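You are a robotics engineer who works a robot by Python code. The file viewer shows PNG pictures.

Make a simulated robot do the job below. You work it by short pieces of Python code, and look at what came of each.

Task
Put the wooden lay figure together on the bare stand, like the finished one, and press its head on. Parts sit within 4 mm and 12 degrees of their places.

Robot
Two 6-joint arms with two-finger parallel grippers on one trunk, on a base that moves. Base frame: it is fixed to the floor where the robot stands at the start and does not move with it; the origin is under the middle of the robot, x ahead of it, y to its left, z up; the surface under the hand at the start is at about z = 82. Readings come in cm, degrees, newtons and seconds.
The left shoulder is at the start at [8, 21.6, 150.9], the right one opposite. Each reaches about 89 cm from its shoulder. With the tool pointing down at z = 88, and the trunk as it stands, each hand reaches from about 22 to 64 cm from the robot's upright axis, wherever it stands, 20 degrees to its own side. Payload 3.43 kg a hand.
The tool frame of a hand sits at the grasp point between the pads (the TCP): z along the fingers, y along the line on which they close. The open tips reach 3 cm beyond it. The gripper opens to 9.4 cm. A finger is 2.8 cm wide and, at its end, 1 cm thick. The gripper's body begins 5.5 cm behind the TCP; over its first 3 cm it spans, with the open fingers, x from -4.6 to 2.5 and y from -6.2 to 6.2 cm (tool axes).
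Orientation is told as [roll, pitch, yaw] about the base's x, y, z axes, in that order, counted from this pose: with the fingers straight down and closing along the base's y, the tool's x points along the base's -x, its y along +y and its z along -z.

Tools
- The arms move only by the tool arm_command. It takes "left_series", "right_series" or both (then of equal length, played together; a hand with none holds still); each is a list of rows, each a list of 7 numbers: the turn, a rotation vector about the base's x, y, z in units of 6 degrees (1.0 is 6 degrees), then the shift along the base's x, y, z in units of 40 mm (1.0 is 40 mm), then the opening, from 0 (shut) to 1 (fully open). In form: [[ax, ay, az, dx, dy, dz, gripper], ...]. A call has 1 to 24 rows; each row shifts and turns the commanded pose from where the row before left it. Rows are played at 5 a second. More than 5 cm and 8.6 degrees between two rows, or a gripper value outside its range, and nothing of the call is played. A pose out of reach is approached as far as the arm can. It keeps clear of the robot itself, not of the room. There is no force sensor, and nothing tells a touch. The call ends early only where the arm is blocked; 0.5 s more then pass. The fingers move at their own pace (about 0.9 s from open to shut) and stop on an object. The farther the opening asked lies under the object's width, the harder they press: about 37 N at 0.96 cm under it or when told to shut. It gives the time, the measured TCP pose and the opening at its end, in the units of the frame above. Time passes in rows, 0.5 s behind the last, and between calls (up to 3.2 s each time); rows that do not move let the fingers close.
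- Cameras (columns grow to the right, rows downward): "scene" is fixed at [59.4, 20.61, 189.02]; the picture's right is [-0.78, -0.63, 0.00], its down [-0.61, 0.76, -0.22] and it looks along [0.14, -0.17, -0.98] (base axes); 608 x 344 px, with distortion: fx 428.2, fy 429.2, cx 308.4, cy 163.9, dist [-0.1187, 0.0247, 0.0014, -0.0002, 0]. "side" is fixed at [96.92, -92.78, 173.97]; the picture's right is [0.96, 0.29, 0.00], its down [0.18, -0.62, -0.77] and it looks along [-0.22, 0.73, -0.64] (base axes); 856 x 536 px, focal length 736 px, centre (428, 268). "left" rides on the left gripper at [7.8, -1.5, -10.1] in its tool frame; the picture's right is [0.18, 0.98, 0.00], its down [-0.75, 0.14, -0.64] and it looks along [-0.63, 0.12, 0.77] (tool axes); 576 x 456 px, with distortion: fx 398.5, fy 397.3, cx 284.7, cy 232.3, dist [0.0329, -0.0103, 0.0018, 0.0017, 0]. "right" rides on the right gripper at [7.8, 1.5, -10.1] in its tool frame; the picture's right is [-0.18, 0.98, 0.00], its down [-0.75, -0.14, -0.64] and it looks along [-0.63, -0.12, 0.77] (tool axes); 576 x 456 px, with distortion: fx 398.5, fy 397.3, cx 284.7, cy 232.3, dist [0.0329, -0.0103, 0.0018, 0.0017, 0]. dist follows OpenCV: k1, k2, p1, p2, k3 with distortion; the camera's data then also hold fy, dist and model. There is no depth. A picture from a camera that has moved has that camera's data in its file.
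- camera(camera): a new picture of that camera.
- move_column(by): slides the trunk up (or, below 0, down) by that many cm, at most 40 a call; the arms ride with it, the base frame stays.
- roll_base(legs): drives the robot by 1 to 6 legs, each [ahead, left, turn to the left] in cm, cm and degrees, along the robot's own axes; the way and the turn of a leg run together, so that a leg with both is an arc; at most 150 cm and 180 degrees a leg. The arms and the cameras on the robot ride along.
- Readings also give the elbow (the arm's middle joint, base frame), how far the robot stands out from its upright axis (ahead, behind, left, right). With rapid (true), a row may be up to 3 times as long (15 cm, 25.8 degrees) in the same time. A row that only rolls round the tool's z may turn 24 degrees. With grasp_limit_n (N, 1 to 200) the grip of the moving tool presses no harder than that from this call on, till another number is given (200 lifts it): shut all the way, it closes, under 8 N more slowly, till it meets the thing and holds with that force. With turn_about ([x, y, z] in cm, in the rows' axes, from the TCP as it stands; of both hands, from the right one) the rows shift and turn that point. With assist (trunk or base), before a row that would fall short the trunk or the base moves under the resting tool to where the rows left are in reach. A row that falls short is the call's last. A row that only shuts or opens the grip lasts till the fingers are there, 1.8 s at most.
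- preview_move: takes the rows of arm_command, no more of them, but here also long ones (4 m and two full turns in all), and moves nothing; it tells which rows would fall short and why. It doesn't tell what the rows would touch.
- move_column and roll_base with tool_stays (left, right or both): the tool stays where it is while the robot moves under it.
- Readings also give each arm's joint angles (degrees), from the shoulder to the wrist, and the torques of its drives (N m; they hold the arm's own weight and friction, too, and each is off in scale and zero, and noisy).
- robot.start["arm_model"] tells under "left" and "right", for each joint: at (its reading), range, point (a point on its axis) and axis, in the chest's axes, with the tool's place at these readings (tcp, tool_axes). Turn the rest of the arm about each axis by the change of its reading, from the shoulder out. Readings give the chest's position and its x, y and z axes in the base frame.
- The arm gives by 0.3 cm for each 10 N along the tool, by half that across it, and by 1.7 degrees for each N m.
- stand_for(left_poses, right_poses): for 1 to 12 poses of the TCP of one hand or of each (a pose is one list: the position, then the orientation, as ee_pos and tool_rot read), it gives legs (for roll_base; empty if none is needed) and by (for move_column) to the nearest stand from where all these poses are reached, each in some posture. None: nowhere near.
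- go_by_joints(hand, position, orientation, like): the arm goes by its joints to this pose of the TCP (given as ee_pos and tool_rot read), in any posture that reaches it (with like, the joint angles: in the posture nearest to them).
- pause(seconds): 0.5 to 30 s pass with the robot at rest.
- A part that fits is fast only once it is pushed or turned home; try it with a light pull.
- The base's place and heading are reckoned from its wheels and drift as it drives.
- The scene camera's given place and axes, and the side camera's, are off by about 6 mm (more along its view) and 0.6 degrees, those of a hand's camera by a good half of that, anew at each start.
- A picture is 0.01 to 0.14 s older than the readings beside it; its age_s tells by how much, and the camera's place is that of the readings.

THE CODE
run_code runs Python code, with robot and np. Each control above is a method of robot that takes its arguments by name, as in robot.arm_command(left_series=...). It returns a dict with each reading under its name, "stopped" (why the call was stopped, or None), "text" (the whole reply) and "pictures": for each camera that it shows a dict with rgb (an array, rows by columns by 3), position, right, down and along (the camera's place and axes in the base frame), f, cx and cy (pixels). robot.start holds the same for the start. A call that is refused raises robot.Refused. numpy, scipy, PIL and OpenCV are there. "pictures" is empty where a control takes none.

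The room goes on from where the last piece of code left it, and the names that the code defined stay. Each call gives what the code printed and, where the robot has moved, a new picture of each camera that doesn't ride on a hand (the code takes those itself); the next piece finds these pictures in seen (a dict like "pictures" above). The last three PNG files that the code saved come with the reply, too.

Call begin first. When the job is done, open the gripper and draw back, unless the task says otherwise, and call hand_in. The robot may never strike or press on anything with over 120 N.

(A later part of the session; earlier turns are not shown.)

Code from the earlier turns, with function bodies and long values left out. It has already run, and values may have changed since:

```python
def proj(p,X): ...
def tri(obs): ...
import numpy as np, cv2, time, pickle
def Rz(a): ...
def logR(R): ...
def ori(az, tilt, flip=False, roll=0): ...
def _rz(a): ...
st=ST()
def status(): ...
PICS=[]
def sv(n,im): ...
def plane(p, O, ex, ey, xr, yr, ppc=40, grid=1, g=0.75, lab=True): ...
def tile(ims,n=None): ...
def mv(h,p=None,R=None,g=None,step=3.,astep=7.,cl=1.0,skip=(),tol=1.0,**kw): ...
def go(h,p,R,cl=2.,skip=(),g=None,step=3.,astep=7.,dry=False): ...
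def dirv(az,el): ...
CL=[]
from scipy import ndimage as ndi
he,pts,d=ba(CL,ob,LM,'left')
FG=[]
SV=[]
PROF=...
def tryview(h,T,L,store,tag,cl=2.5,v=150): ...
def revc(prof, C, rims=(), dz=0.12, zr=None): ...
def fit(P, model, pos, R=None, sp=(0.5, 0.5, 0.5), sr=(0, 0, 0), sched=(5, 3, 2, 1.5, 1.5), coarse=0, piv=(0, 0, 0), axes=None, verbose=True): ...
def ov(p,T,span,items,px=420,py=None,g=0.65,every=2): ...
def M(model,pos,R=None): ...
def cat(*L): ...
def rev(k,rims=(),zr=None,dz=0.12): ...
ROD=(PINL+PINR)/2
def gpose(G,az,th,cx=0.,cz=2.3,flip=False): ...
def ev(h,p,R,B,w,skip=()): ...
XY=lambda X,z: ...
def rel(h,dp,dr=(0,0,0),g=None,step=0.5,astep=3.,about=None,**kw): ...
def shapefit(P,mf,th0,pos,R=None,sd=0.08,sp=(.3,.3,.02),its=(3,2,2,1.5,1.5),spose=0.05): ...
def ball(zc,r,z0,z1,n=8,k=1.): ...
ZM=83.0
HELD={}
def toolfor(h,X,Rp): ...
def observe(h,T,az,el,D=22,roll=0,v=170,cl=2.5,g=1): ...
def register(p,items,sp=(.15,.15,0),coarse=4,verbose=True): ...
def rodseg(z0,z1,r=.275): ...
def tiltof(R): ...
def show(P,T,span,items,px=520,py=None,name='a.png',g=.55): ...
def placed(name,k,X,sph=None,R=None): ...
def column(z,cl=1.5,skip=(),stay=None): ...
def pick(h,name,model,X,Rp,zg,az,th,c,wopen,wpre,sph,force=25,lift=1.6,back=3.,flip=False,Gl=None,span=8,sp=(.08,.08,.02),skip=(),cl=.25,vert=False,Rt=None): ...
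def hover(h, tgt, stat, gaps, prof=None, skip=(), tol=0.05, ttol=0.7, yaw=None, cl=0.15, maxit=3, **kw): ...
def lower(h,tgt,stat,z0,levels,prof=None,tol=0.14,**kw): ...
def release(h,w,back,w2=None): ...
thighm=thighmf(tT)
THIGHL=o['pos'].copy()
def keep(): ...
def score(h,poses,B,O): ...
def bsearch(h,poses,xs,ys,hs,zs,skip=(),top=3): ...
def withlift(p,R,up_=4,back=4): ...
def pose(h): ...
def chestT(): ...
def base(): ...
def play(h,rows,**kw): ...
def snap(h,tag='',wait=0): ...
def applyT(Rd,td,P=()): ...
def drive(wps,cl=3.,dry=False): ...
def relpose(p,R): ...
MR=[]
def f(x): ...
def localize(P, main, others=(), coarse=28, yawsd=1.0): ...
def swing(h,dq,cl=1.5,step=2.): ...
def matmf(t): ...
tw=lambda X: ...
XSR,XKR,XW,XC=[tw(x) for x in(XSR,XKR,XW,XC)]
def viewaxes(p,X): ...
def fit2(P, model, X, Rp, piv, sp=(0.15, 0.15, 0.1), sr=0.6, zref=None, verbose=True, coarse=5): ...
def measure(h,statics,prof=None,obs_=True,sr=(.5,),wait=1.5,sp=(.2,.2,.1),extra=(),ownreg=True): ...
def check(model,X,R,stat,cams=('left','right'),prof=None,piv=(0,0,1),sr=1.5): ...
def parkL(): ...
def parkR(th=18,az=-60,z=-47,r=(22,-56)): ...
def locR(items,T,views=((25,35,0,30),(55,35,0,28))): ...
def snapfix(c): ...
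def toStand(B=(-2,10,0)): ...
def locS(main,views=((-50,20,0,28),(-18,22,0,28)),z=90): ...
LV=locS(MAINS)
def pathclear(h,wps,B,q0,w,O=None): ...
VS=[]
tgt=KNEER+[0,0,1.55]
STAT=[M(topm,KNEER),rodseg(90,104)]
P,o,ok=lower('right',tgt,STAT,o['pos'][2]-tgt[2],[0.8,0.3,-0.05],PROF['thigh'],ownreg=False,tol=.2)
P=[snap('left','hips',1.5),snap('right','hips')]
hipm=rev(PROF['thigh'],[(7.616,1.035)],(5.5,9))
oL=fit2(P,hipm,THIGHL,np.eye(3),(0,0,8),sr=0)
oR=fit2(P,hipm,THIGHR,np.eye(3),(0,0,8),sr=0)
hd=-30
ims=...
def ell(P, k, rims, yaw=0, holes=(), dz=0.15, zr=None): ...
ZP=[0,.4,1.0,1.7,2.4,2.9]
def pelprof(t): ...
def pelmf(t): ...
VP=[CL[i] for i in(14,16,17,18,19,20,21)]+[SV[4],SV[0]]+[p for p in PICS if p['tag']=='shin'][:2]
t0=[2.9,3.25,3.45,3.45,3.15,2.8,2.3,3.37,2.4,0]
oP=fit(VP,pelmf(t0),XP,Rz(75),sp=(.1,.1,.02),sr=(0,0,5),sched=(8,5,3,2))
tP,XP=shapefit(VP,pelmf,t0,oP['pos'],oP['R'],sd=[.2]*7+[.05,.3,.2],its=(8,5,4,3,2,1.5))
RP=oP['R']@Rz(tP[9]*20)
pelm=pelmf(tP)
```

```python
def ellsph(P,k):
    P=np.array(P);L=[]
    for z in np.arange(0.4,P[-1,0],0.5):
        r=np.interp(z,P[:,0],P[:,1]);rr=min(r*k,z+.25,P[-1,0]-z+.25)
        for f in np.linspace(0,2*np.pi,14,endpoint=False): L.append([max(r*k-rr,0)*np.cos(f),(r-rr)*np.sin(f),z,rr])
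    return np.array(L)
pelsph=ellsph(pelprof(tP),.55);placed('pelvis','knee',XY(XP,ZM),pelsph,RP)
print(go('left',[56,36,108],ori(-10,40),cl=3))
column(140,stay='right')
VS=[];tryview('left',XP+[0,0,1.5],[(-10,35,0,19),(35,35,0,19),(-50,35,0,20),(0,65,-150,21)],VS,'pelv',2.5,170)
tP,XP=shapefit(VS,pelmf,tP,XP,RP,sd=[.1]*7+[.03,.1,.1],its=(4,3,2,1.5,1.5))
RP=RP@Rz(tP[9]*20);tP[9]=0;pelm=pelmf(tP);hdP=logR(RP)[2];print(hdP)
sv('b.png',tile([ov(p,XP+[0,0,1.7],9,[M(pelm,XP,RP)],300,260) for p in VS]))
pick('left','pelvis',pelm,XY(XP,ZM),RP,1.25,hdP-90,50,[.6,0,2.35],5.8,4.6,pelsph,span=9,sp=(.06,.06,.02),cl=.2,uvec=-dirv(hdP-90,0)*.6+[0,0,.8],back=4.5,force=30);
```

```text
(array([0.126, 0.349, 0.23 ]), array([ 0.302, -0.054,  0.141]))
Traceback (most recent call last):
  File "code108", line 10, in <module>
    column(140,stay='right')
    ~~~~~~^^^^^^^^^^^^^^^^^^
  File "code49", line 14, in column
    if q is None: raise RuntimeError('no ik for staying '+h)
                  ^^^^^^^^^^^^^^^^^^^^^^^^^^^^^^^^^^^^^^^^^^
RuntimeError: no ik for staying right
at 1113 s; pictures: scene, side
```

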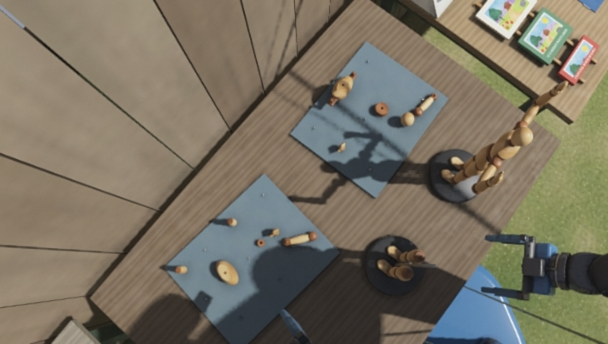

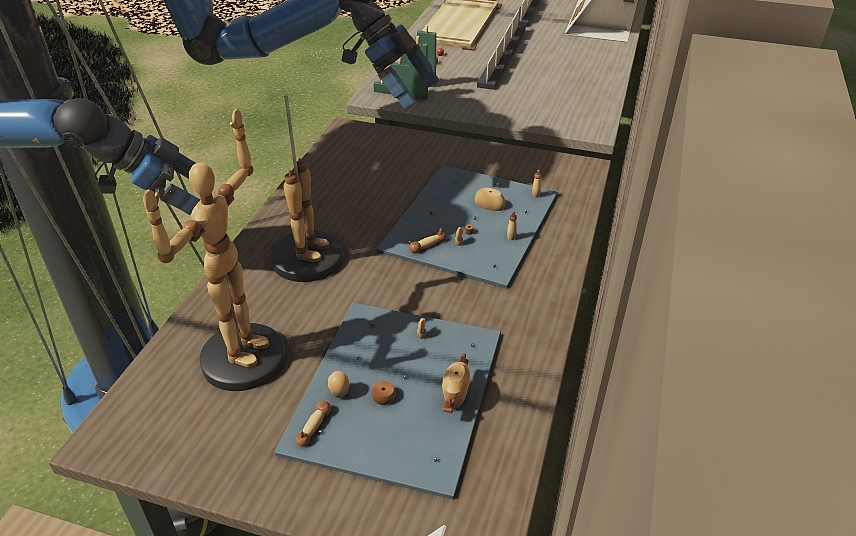

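```python
column(139)
VS=[];tryview('left',XP+[0,0,1.5],[(-10,35,0,19),(35,35,0,19),(-50,35,0,20),(0,65,-150,21)],VS,'pelv',2.5,170)
tP,XP=shapefit(VS,pelmf,tP,XP,RP,sd=[.1]*7+[.03,.1,.1],sp=(.4,.4,.02),its=(6,4,3,2,1.5,1.5))
RP=RP@Rz(tP[9]*20);tP[9]=0;pelm=pelmf(tP);hdP=logR(RP)[2];print(hdP)
sv('b.png',tile([ov(p,XP+[0,0,1.7],9,[M(pelm,XP,RP)],300,260) for p in VS]))
pick('left','pelvis',pelm,XY(XP,ZM),RP,1.25,hdP-90,50,[.6,0,2.35],5.8,4.6,pelsph,span=9,sp=(.06,.06,.02),cl=.2,uvec=-dirv(hdP-90,0)*.6+[0,0,.8],back=4.5,force=30);
```

```text
shape [3.288 3.46  3.487 3.325 3.123 2.745 2.297 3.395 2.208 0.023] pos [73.337 34.999 83.029] inl 0.92
79.89671507095909
grasp clearance 0.2 tip+/table
  L-c [ 0.874 -0.009  4.304] inl 0.96 [0.029 0.008 0.005]
  L-c [0.216 0.034 0.619] inl 0.88 [ 0.014 -0.034  0.005]
  L-c [ 0.039 -0.012 -0.057] inl 0.88 [ 0.026 -0.046  0.043]
  closed w 3.69 in tool [ 0.63  -0.04   2.316] tilt [ 0.185 -0.012] inl 0.87
  lifted w 3.69 in tool [ 0.629 -0.047  2.316] tilt [ 0.408 -0.008] inl 0.82
at 1160 s; pictures: scene, side, b.png, a.png
```

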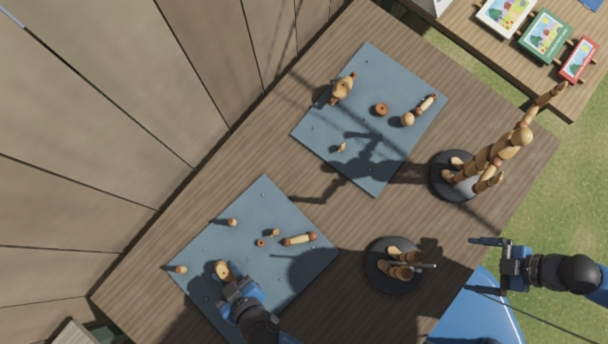

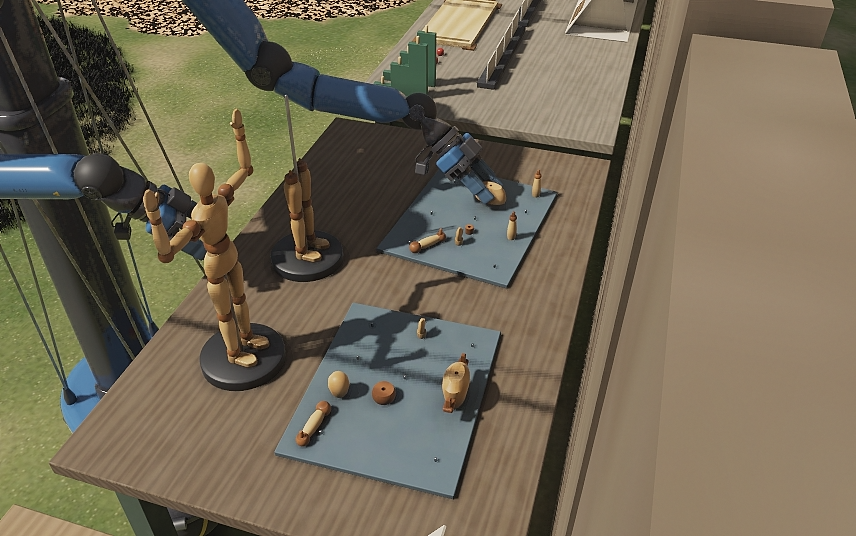

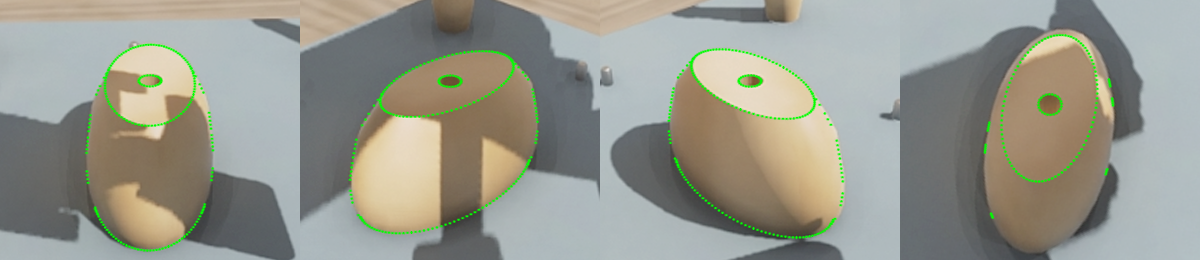

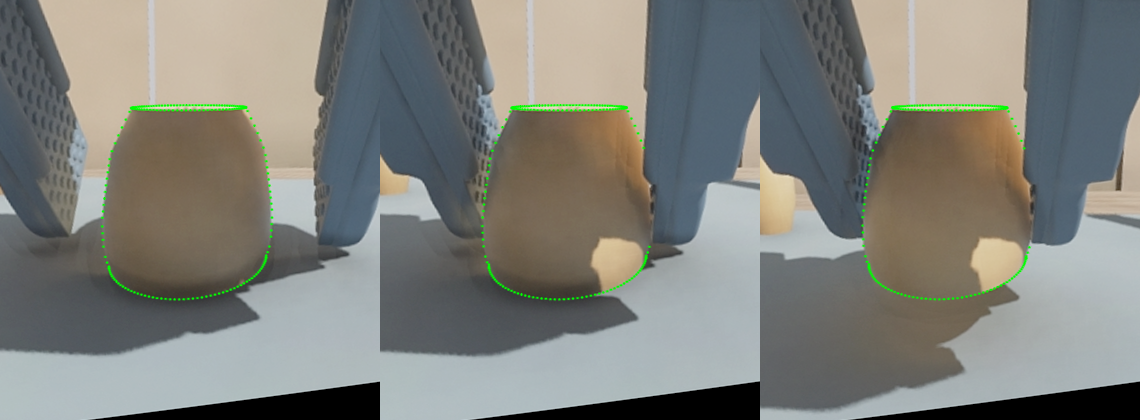

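```python
rel('left',[0,0,5],step=1.2)
column(150.8)
ZT=117.2;RTOP=XY(ROD,ZT);rodtopm=rev([(-7,.275),(-.25,.275),(-.1,.22),(0,.1)],[(0,.1)],dz=.15);STAT=[M(rodtopm,RTOP)]
p,R=toolfor('left',RTOP+[0,0,1.6],Rz(.6))
print(go('left',p+[0,7,0],R,cl=2.5,step=2,astep=5))
for az,el,D in ((25,-22,22),(30,-25,23),(35,-25,25)):
    try: print(observe('right',RTOP+[0,0,.5],az,el,D,cl=2));break
    except RuntimeError as e: print(e)
print(mv('left',p,R,cl=0.5,step=1))
P,o=measure('left',STAT,None);print(o['pos']-RTOP,tiltof(o['R']))
show(P,RTOP+[0,0,2],9,[o]+STAT,520,440);status()
```

```text
Traceback (most recent call last):
  File "code110", line 6, in <module>
    print(go('left',p+[0,7,0],R,cl=2.5,step=2,astep=5))
          ~~^^^^^^^^^^^^^^^^^^^^^^^^^^^^^^^^^^^^^^^^^^
RuntimeError: no ik
at 1164 s; pictures: scene, side
```

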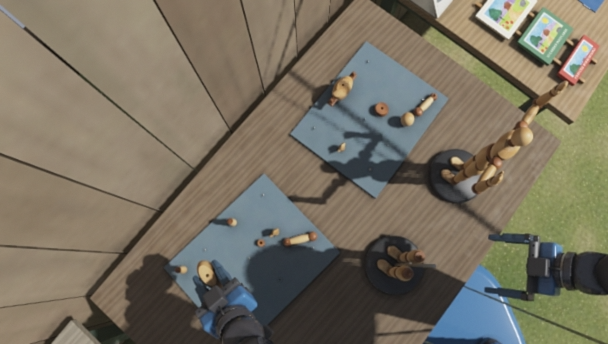

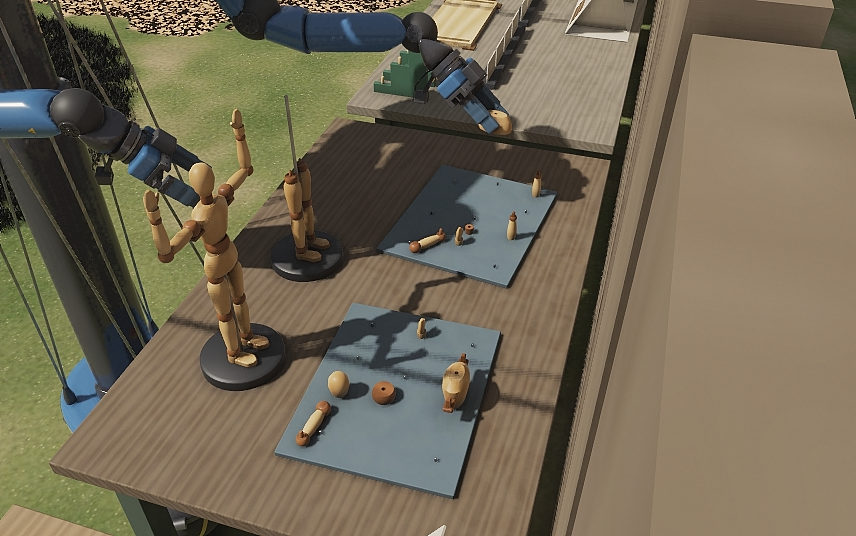

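```python
print(go('left',p+[0,0,0.8],R,cl=2.0,step=2,astep=5))
for az,el,D in ((25,-22,22),(30,-25,23),(35,-25,25)):
    try: print(observe('right',RTOP+[0,0,.5],az,el,D,cl=2));break
    except RuntimeError as e: print(e)
print(mv('left',p,R,cl=0.5,step=1))
P,o=measure('left',STAT,None);print(o['pos']-RTOP,tiltof(o['R']))
show(P,RTOP+[0,0,2],9,[o]+STAT,520,440);status()
```

```text
(array([-0.222, -0.035,  0.152]), array([-0.026,  0.387, -0.059]))
(array([0.159, 0.211, 0.123]), array([ 0.035, -0.129, -0.005]))
(array([-0.191, -0.095,  0.052]), array([-0.219, -0.325, -0.019]))
  reg left [-0.054 -0.02   0.   ] sd [0.012 0.016 0.   ] inl 0.46 n 48
  reg right [0.05  0.062 0.   ] sd [0.006 0.025 0.   ] inl 0.97 n 102
  view left [-0.006 -0.005 -0.07 ] inl 0.82 n 186
  view right [ 0.052 -0.021  0.032] inl 0.84 n 193
[-0.146 -0.233  1.619] [-0.164 -0.276]
left [ 43.44   7.9  122.04] [  0.2 -49.8 -90.6] w 3.69 q [  -9.4   12.7    0.   121.2   53.7 -110.8  -49.7]
right [ 35.2    2.95 115.87] [-50.1 -76.2  75.1] w 9.36 q [-38.  -37.6   0.  133.3 -42.4 -19.6  32.2]
base [ -1.85    9.081   0.306 150.39 ] [-1.09, 8.39, -0.4] t 1175.5
at 1175 s; pictures: scene, side, a.png
```

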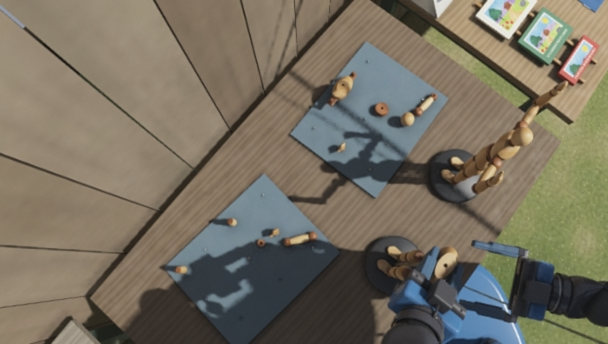

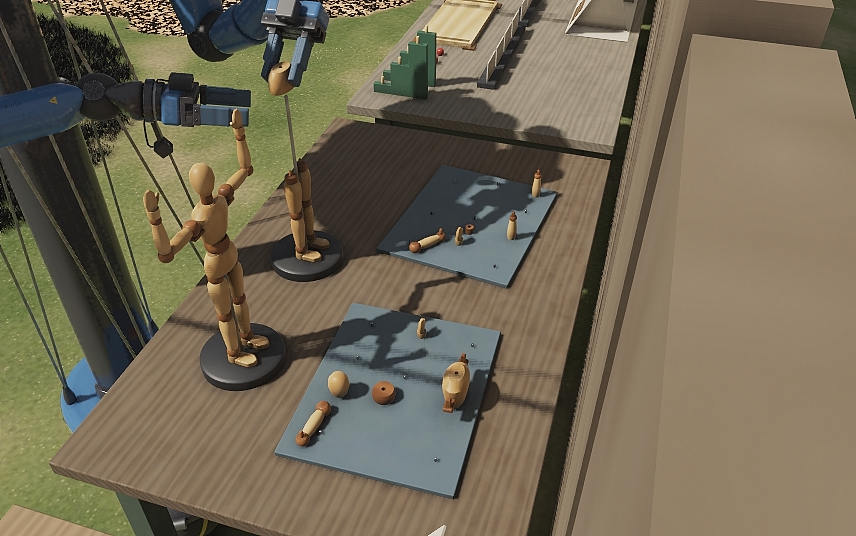

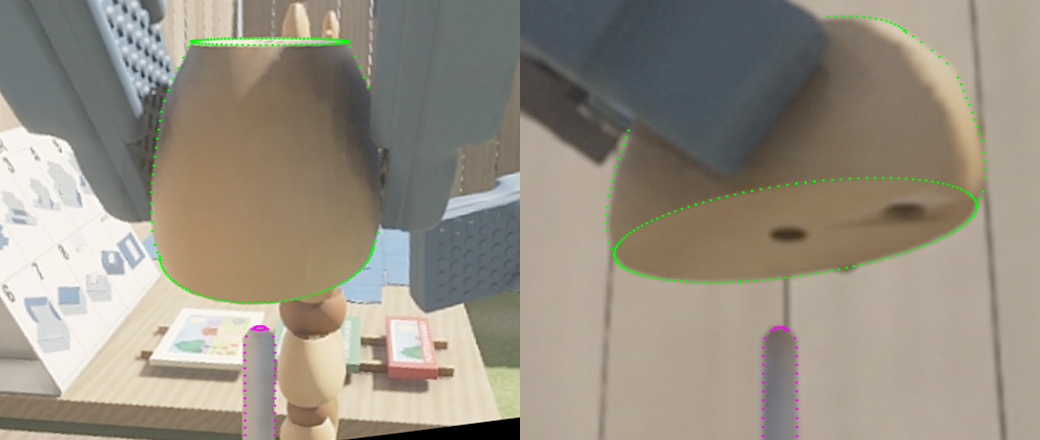

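```python
def stretch(im,lo=2,hi=98):
    a,b_=np.percentile(im[im.sum(2)>0],[lo,hi]);return np.clip((im.astype(float)-a)/(b_-a)*255,0,255).astype(np.uint8)
im=plane(P[1],o['pos'],-o['R'][:,1],-o['R'][:,0],(-3.6,3.6),(-2.2,2.2),110,0,1)
g_=im.astype(float).mean(2);g_=g_-ndi.gaussian_filter(g_,60);sv('a.png',np.hstack([stretch(im),np.repeat(np.clip(128+g_*12,0,255)[...,None],3,2).astype(np.uint8)]))
```

```text
at 1175 s; pictures: a.png
```

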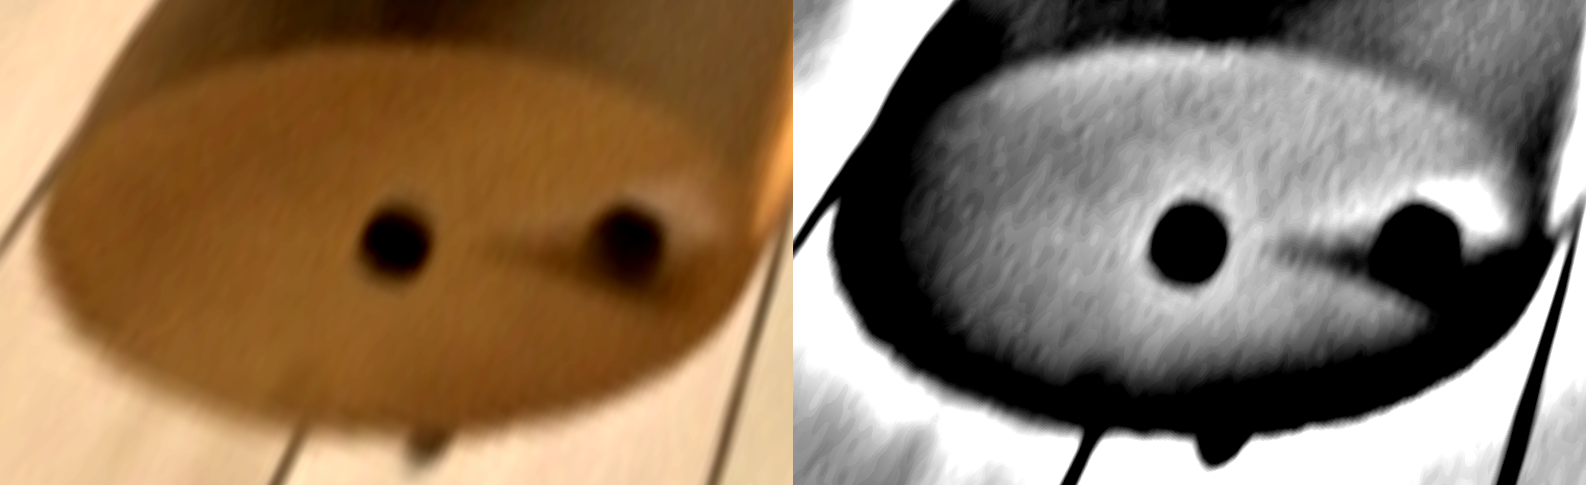

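```python
def withhole(m,r=.32,z=0):
    def f(C):
        a=m(C)
        if C[2]<z-1: t=np.linspace(0,2*np.pi,32,endpoint=False);a=cat(a,(np.c_[r*np.cos(t),r*np.sin(t),t*0+z],np.c_[-np.sin(t),np.cos(t),t*0]))
        return a
    return f
HELD['left']['model']=withhole(pelm)
P,o=hover('left',RTOP,STAT,[0.4],None,sr=(.5,),yaw=.6,ttol=.4)
ims=[ov(p,RTOP+[0,0,1],8,[o]+STAT,400,330,.55) for p in P]
e=o['pos']-RTOP
if np.hypot(*e[:2])<.09:
    STAT=[rodseg(108,114)]
    P,o,ok=lower('left',RTOP-[0,0,2.5],STAT,e[2]+2.5,[1.9,0],None,tol=.25)
    ims.append(ov(P[1],RTOP+[0,0,-1],8,[o]+STAT,400,330,.55))
sv('a.png',tile(ims))
```

```text
reg left [-0.055 -0.02   0.   ] sd [0.012 0.016 0.   ] inl 0.46 n 48
  reg right [0.049 0.062 0.   ] sd [0.006 0.025 0.   ] inl 0.97 n 102
  view left [-0.004 -0.004 -0.048] inl 0.83 n 186
  view right [ 0.056 -0.023 -0.058] inl 0.84 n 225
offset [-0.147 -0.24   1.619] tilt [-0.238 -0.315] yaw err 0.0
  reg left [-0.079  0.007  0.   ] sd [0.01  0.102 0.   ] inl 0.34 n 65
  reg right [0.048 0.061 0.   ] sd [0.006 0.024 0.   ] inl 0.97 n 102
  view left [-0.009  0.01  -0.226] inl 0.95 n 186
  view right [-0.002 -0.031 -0.111] inl 0.81 n 226
offset [0.127 0.045 0.397] tilt [-0.355 -0.163] yaw err 0.0
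  reg left [-0.106  0.011  0.   ] sd [0.009 0.115 0.   ] inl 0.40 n 65
  reg right [0.051 0.056 0.   ] sd [0.006 0.023 0.   ] inl 0.97 n 102
  view left [ 0.001  0.018 -0.028] inl 0.93 n 184
  view right [ 0.031  0.011 -0.079] inl 0.80 n 226
offset [0.011 0.042 0.451] tilt [-0.45  -0.103] yaw err 0.0
  reg left [-0.076  0.001  0.   ] sd [0.016 0.15  0.   ] inl 0.50 n 12
  reg right [ 0.05  -0.001  0.   ] sd [0.011 0.15  0.   ] inl 1.00 n 30
  view left [-0.001  0.    -0.062] inl 0.86 n 185
  view right [-0.076  0.044  0.032] inl 0.67 n 226
level 1.9 offset [0.032 0.082 1.842] tilt [-0.433 -0.073] slip [ 0.058 -0.007 -0.056]
  reg left [-0.1    0.012  0.   ] sd [0.012 0.149 0.   ] inl 0.61 n 28
  reg right [ 0.05  -0.001  0.   ] sd [0.01 0.15 0.  ] inl 1.00 n 30
  view left [0.001 0.002 0.011] inl 0.89 n 184
  view right [-0.155  0.04   0.074] inl 0.68 n 228
level 0 offset [ 0.01   0.056 -0.178] tilt [-0.414 -0.134] slip [ 0.103 -0.017 -0.125]
at 1190 s; pictures: scene, side, a.png
```

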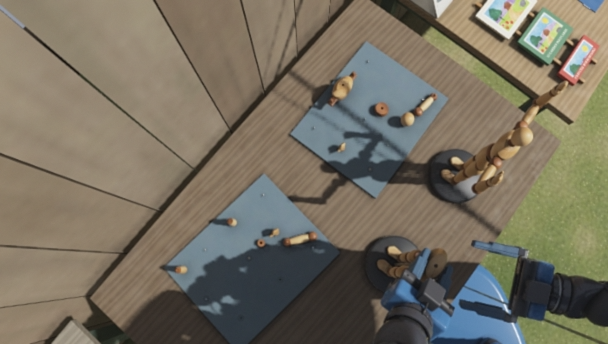

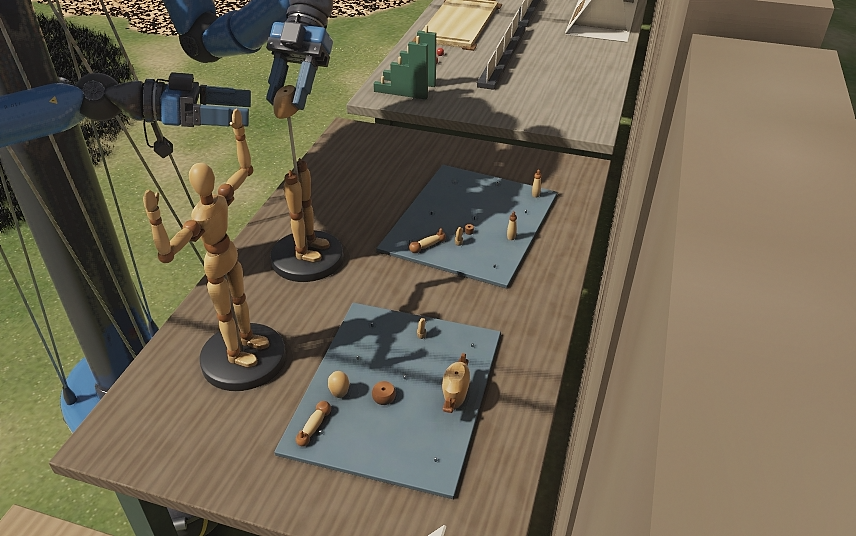

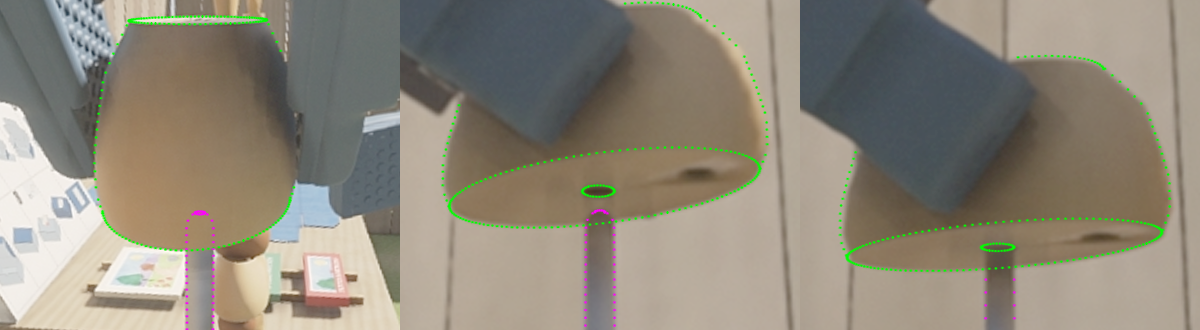

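```python
ZH=102.66;tgt=XY(ROD,ZH)
print(observe('right',XY(ROD,104),25,-8,22,cl=2))
HIPL=XY(oL['pos'],ZH-7.616);HIPR=XY(oR['pos'],ZH-7.616);STAT=[M(hipm,HIPL),M(hipm,HIPR),rodseg(98,104)]
z=o['pos'][2]
for z1 in (109.5,104.25):
    rel('left',[0,0,z1-z],step=.4);z=z1
    P,o=measure('left',STAT,None);print(o['pos']-tgt,tiltof(o['R']),st.r['left_joint torques'])
show(P,tgt+[0,0,1.5],9,[o]+STAT,520,440)
```

```text
(array([-0.054, -0.01 ,  0.072]), array([-0.204, -0.024,  0.581]))
  no reg left
  reg right [0.033 0.034 0.   ] sd [0.007 0.01  0.   ] inl 0.72 n 224
  view left [0.004 0.002 0.048] inl 0.82 n 187
  view right [-0.01  -0.026  0.166] inl 0.83 n 77
[0.056 0.025 6.933] [-0.333 -0.132] [0.42, 10.18, 0.18, 7.76, 0.66, 0.63, 0.08]
  reg left [-0.071 -0.002  0.   ] sd [0.006 0.006 0.   ] inl 0.44 n 231
  reg right [0.035 0.035 0.   ] sd [0.007 0.011 0.   ] inl 0.68 n 224
  view left [-0.001  0.007 -0.168] inl 0.85 n 185
  view right [-0.048 -0.028  0.104] inl 0.65 n 228
[ 0.013 -0.048  1.548] [-0.399 -0.015] [0.38, 9.71, 0.01, 8.19, 0.72, 0.51, 0.12]
at 1201 s; pictures: scene, side, a.png
```

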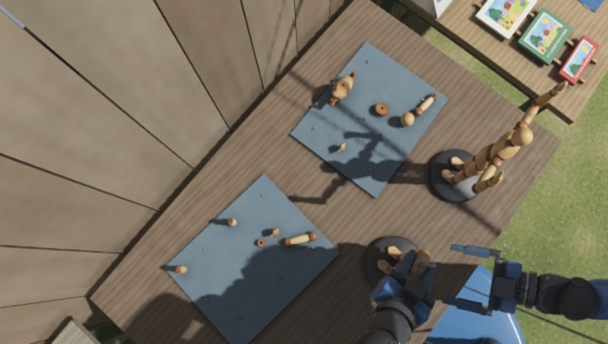

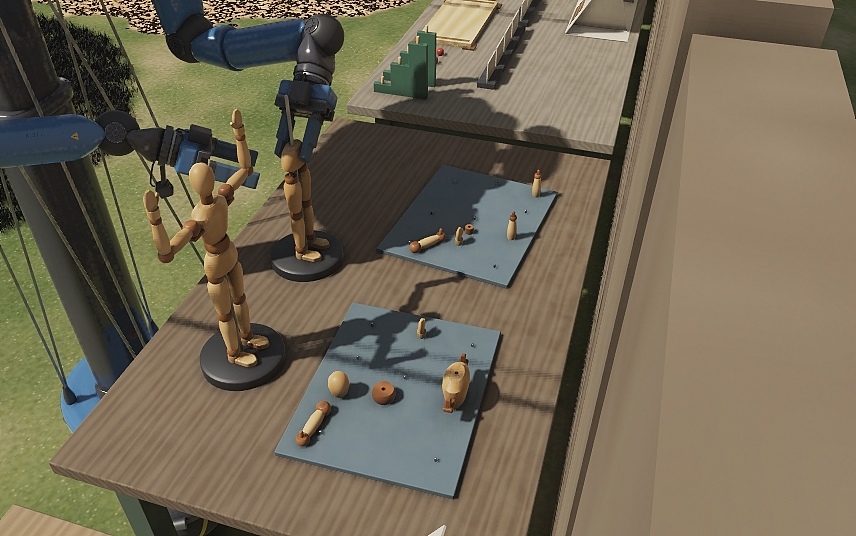

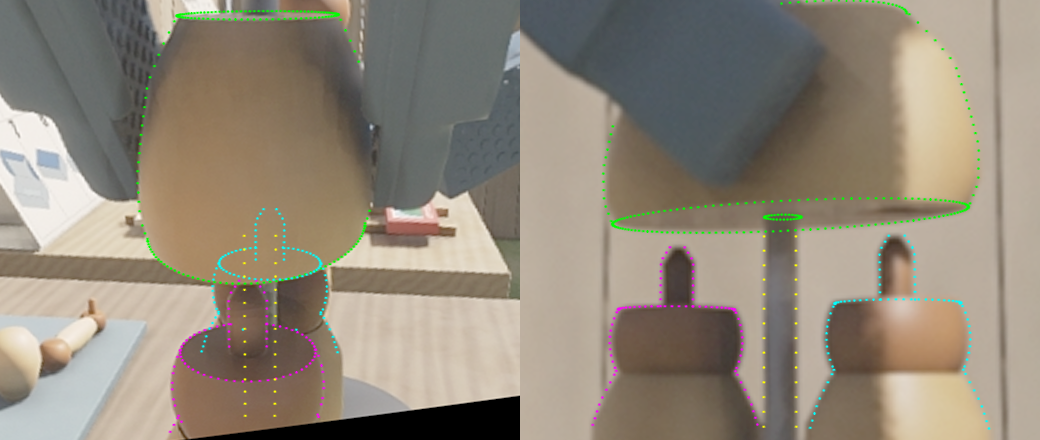

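```python
STAT=[M(rev(PROF['thigh'],[],(2,7.3)),HIPL),M(rev(PROF['thigh'],[],(2,7.3)),HIPR),rodseg(98,102)]
P,o,ok=lower('left',tgt,STAT,o['pos'][2]-tgt[2],[1.0,0.7,0.35,-0.03],None,ownreg=False,tol=.17)
show(P[1:],tgt+[0,0,0.5],10,[o]+STAT,560,480);print(ok)
```

```text
reg right [0.019 0.027 0.   ] sd [0.006 0.028 0.   ] inl 0.67 n 216
  view left [-0.001  0.005 -0.169] inl 0.84 n 186
  view right [-0.046  0.017  0.182] inl 0.66 n 228
level 1.0 offset [ 0.081 -0.001  1.   ] tilt [-0.382  0.052] slip [ 0.036 -0.008 -0.035]
  reg right [0.021 0.026 0.   ] sd [0.006 0.028 0.   ] inl 0.68 n 216
  view left [-0.001  0.005 -0.117] inl 0.84 n 186
  view right [-0.072 -0.048  0.289] inl 0.62 n 229
level 0.7 offset [0.034 0.033 0.706] tilt [-0.235  0.057] slip [ 0.031 -0.011 -0.08 ]
  reg right [0.019 0.027 0.   ] sd [0.006 0.027 0.   ] inl 0.67 n 216
  view left [-0.001  0.014  0.039] inl 0.79 n 186
  view right [-0.039 -0.02   0.38 ] inl 0.64 n 228
level 0.35 offset [ 0.023 -0.035  0.296] tilt [-0.12 -0.07] slip [ 0.026 -0.005 -0.042]
  reg right [0.025 0.035 0.   ] sd [0.006 0.028 0.   ] inl 0.66 n 216
  view left [0.    0.011 0.173] inl 0.81 n 186
  view right [-0.007  0.028  0.195] inl 0.55 n 228
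level -0.03 offset [ 0.048 -0.049  0.034] tilt [-0.229 -0.275] slip [0.021 0.001 0.003]
True
at 1210 s; pictures: scene, side, a.png
```

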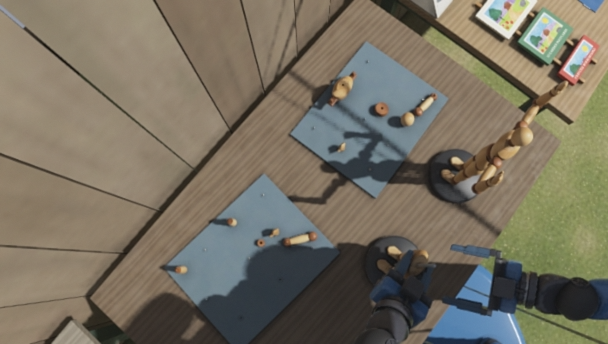

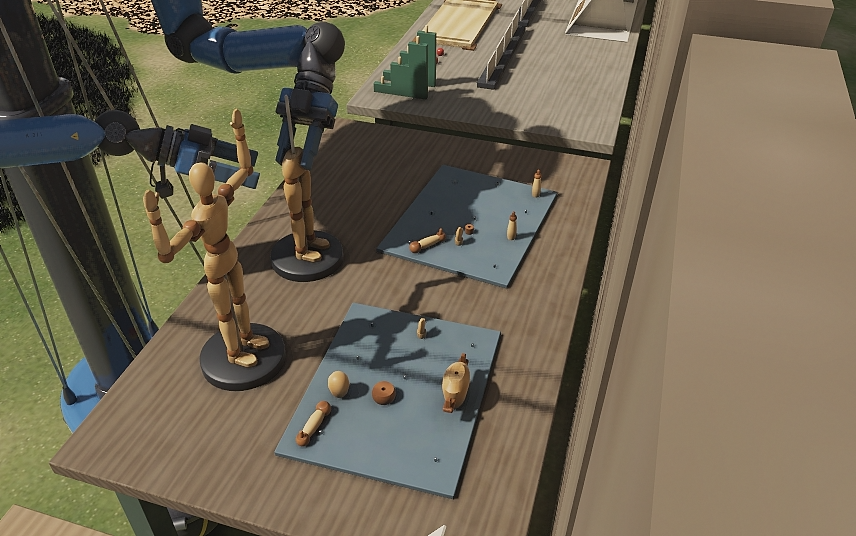

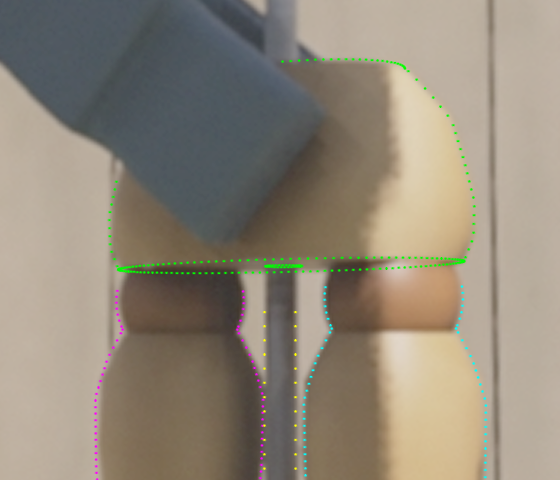

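```python
release('left',5.2,[[0,3.0,2.0],[0,4,0]],7)
P,o=check(pelm,tgt,Rz(.6),STAT,piv=(0,0,1.5))
PELV=XY(ROD,ZH);placed('pelvis','knee',PELV,pelsph,Rz(.6))
ims=[ov(P[1],tgt+[0,0,0],10,[o],330,330,.55)]
def waistprof(t): return ball(t[0]/2,t[1],0,t[0],10,t[2])
def waistmf(t):
    P=waistprof(t);return lambda C: revc(P,C,[(0,P[0][1]),(t[0],P[-1][1]),(t[0]+.001,.315)],0.12)
tW,XW=shapefit([MR[i] for i in(1,2,4,5,6,7,8,9)],waistmf,[2.0,1.85,1.],XW,sd=[.05,.1,.2],its=(5,3,2,1.5));waistm=waistmf(tW);PROF['waist']=waistprof(tW)
ims.append(ov(MR[8],XW+[0,0,1],7,[M(waistm,XW)],330,330))
XH=tri([(MR[5],proj(MR[5],tw([62.2,-22.5,84.55]))),(MR[9],proj(MR[9],tw([62.9,-22.0,84.55])))])[0];print(XH)
ims+=[ov(p,[62,-22.7,85.4],7,[],330,330) for p in(MR[5],LV[0])]
sv('a.png',tile(ims))
sv('b.png',tile([plane(MR[13],XC+[0,0,z],[0,-1,0],[1,0,0],(-6.5,6.5),(-3,3),50,.5) for z in(4.0,)]+[plane(LV[1],XC,[0,-1,0],[0,0,1],(-6.5,6.5),(-.5,7),50,.5),plane(MR[12],XC,[0,-1,0],[0,0,1],(-6.5,6.5),(-.5,7),50,.5),plane(MR[1],XC,[0,-1,0],[0,0,1],(-6.5,6.5),(-.5,7),50,.5)],2))
```

```text
reg left [-0.034  0.065  0.   ] sd [0.008 0.032 0.   ] inl 0.42 n 202
  reg right [0.021 0.049 0.   ] sd [0.006 0.028 0.   ] inl 0.66 n 216
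  view left [ 0.057  0.031 -0.246] inl 0.77 n 229
  view right [ 0.067  0.001 -0.088] inl 0.63 n 230
placed offset [-0.055 -0.103 -0.031] tilt [-0.207  0.227]
shape [1.923 1.87  1.028] pos [ 68.962 -21.42   83.001] inl 0.79
[ 62.151 -22.818  85.608]
at 1219 s; pictures: scene, side, a.png, b.png
```

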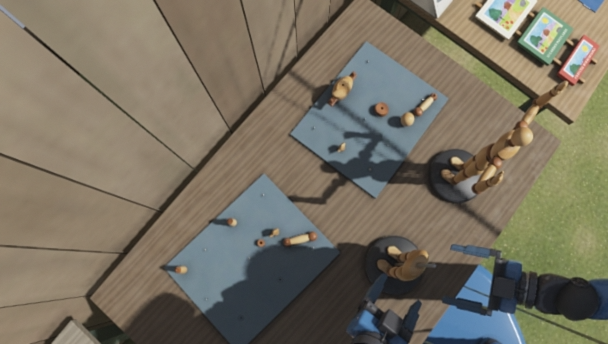

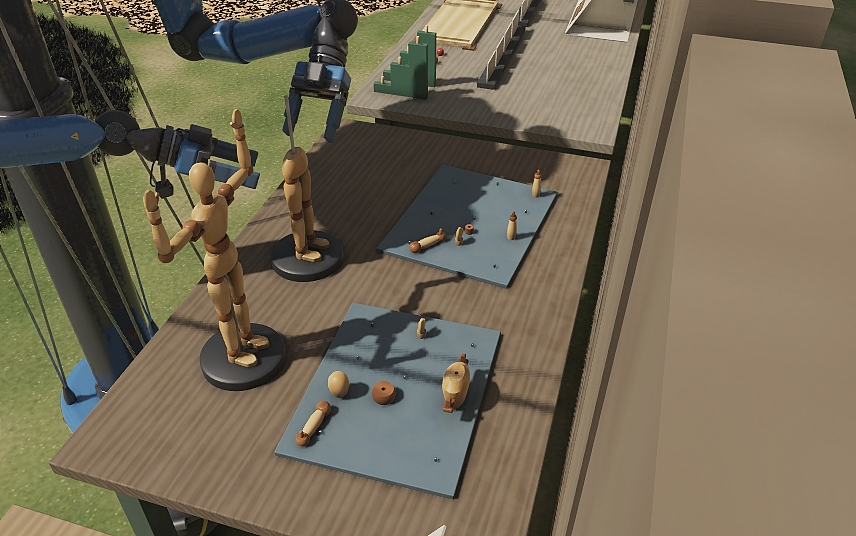

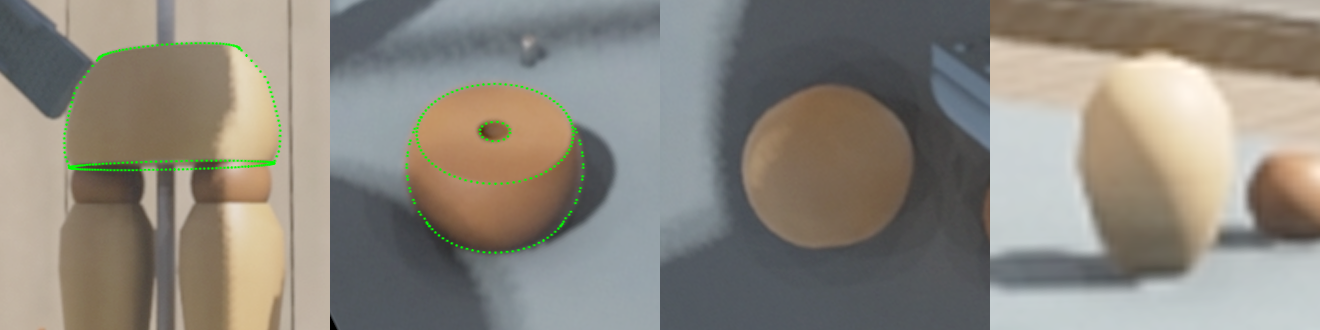

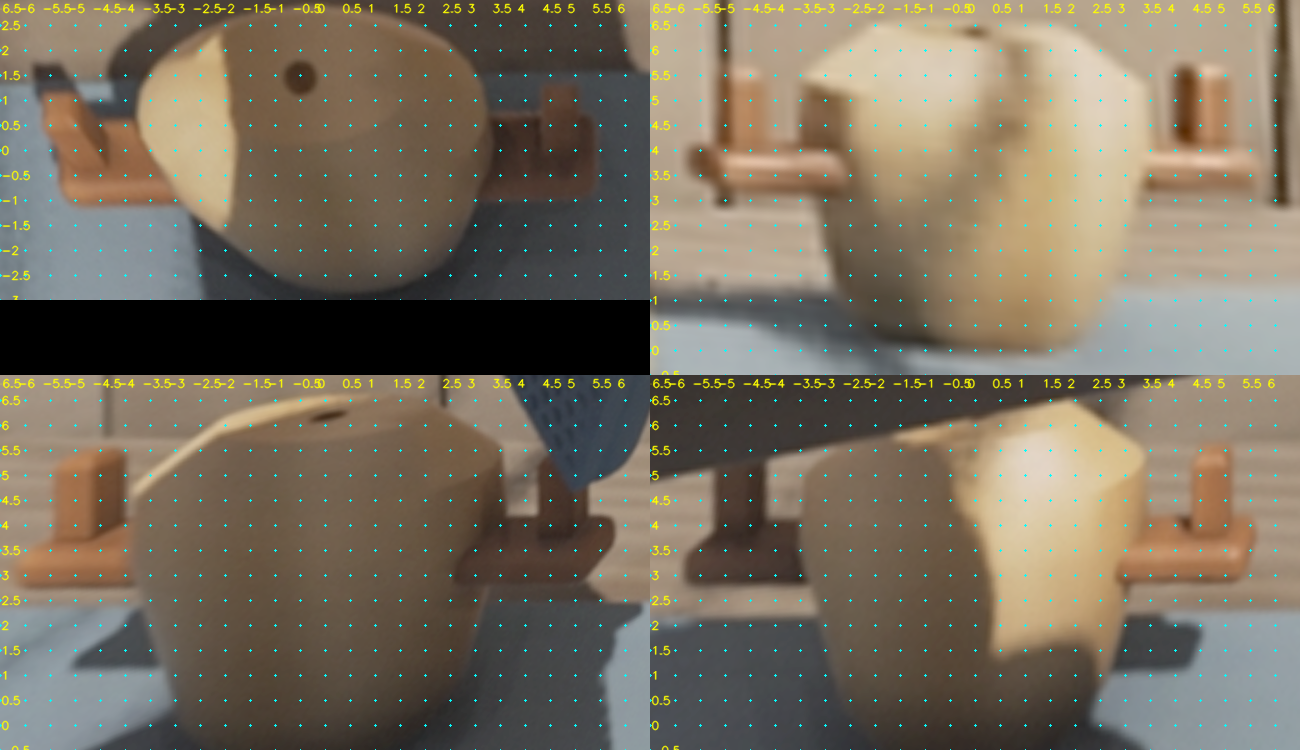

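```python
import inspect
print(status())
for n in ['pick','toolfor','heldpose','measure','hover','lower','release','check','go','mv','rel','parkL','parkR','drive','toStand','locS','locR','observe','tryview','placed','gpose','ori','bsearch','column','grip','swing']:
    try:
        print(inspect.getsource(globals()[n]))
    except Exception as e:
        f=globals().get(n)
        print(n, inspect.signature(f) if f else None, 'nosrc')
```

```text
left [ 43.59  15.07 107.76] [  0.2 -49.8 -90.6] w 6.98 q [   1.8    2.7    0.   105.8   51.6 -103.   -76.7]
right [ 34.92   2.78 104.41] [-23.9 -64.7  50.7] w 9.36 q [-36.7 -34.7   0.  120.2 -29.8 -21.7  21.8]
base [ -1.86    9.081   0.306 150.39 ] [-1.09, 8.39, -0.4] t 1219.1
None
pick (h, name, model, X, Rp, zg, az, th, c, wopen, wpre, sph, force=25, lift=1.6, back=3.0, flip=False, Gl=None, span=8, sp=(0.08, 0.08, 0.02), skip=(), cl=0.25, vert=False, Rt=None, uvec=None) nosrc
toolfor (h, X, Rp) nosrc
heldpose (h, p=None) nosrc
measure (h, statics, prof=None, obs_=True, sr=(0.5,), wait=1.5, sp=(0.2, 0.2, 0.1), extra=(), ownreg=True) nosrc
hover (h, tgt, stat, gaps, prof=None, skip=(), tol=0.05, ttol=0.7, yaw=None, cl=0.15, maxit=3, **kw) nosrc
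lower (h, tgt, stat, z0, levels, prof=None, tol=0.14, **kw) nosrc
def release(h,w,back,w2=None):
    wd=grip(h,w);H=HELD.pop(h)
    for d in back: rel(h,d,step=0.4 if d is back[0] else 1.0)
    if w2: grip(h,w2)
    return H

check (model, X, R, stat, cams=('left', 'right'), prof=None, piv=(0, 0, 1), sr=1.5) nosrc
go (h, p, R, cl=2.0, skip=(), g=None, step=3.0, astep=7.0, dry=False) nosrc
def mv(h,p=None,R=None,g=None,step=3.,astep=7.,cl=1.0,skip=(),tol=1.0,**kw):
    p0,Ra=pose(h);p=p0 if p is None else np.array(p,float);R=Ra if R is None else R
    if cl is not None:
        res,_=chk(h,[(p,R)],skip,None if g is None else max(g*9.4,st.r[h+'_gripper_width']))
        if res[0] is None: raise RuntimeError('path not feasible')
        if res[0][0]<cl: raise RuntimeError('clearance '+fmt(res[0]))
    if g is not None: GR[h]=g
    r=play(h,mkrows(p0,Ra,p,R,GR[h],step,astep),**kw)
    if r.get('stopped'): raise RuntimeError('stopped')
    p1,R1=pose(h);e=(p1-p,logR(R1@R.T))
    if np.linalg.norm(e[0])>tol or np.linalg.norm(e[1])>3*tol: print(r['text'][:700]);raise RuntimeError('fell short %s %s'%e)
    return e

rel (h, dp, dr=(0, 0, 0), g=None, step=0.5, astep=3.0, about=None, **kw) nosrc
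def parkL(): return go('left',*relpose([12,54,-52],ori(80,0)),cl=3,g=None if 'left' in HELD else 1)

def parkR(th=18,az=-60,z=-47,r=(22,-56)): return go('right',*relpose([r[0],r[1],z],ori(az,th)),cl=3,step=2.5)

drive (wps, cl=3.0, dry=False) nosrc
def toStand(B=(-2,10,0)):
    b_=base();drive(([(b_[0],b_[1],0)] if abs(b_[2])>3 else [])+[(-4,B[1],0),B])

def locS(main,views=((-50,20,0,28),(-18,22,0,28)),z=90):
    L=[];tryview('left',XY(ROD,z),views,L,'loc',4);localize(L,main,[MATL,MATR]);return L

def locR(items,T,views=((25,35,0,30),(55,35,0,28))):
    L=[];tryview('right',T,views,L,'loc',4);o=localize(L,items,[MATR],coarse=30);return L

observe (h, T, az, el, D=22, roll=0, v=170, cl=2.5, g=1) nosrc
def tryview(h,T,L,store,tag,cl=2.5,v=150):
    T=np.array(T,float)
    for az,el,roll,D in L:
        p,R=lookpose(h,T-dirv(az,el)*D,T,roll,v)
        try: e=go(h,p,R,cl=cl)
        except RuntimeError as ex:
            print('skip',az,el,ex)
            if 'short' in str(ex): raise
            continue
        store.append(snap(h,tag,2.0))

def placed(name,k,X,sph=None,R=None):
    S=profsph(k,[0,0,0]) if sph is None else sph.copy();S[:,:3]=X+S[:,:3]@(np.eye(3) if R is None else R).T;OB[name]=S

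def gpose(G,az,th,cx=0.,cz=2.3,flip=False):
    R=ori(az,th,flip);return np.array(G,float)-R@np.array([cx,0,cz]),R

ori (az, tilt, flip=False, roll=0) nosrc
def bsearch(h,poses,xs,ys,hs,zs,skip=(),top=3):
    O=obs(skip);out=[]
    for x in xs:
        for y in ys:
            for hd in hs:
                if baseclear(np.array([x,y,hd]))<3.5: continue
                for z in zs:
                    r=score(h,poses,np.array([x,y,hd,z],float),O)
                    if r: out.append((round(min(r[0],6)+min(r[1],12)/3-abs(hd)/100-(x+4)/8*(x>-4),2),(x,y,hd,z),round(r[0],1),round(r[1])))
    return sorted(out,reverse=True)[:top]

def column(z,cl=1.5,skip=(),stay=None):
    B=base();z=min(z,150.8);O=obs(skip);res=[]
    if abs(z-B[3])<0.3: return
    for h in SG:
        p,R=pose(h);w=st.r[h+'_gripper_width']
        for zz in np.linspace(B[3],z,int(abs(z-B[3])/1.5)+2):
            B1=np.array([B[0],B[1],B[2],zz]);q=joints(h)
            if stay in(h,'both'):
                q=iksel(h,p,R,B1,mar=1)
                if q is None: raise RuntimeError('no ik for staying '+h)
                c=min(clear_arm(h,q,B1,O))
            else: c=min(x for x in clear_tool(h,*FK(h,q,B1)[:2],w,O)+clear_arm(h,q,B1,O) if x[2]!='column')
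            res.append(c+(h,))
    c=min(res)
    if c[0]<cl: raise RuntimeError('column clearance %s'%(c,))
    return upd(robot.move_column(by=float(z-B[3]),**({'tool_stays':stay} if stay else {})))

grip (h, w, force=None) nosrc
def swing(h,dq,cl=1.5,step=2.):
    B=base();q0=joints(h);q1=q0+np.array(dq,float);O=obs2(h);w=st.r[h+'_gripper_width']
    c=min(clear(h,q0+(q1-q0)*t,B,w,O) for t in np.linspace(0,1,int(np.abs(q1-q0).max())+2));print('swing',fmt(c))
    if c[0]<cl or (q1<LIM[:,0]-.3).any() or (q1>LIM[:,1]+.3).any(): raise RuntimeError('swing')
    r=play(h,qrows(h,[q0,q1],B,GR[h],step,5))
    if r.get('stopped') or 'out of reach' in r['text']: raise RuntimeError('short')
at 1219 s; pictures: none, as the robot has not moved
```

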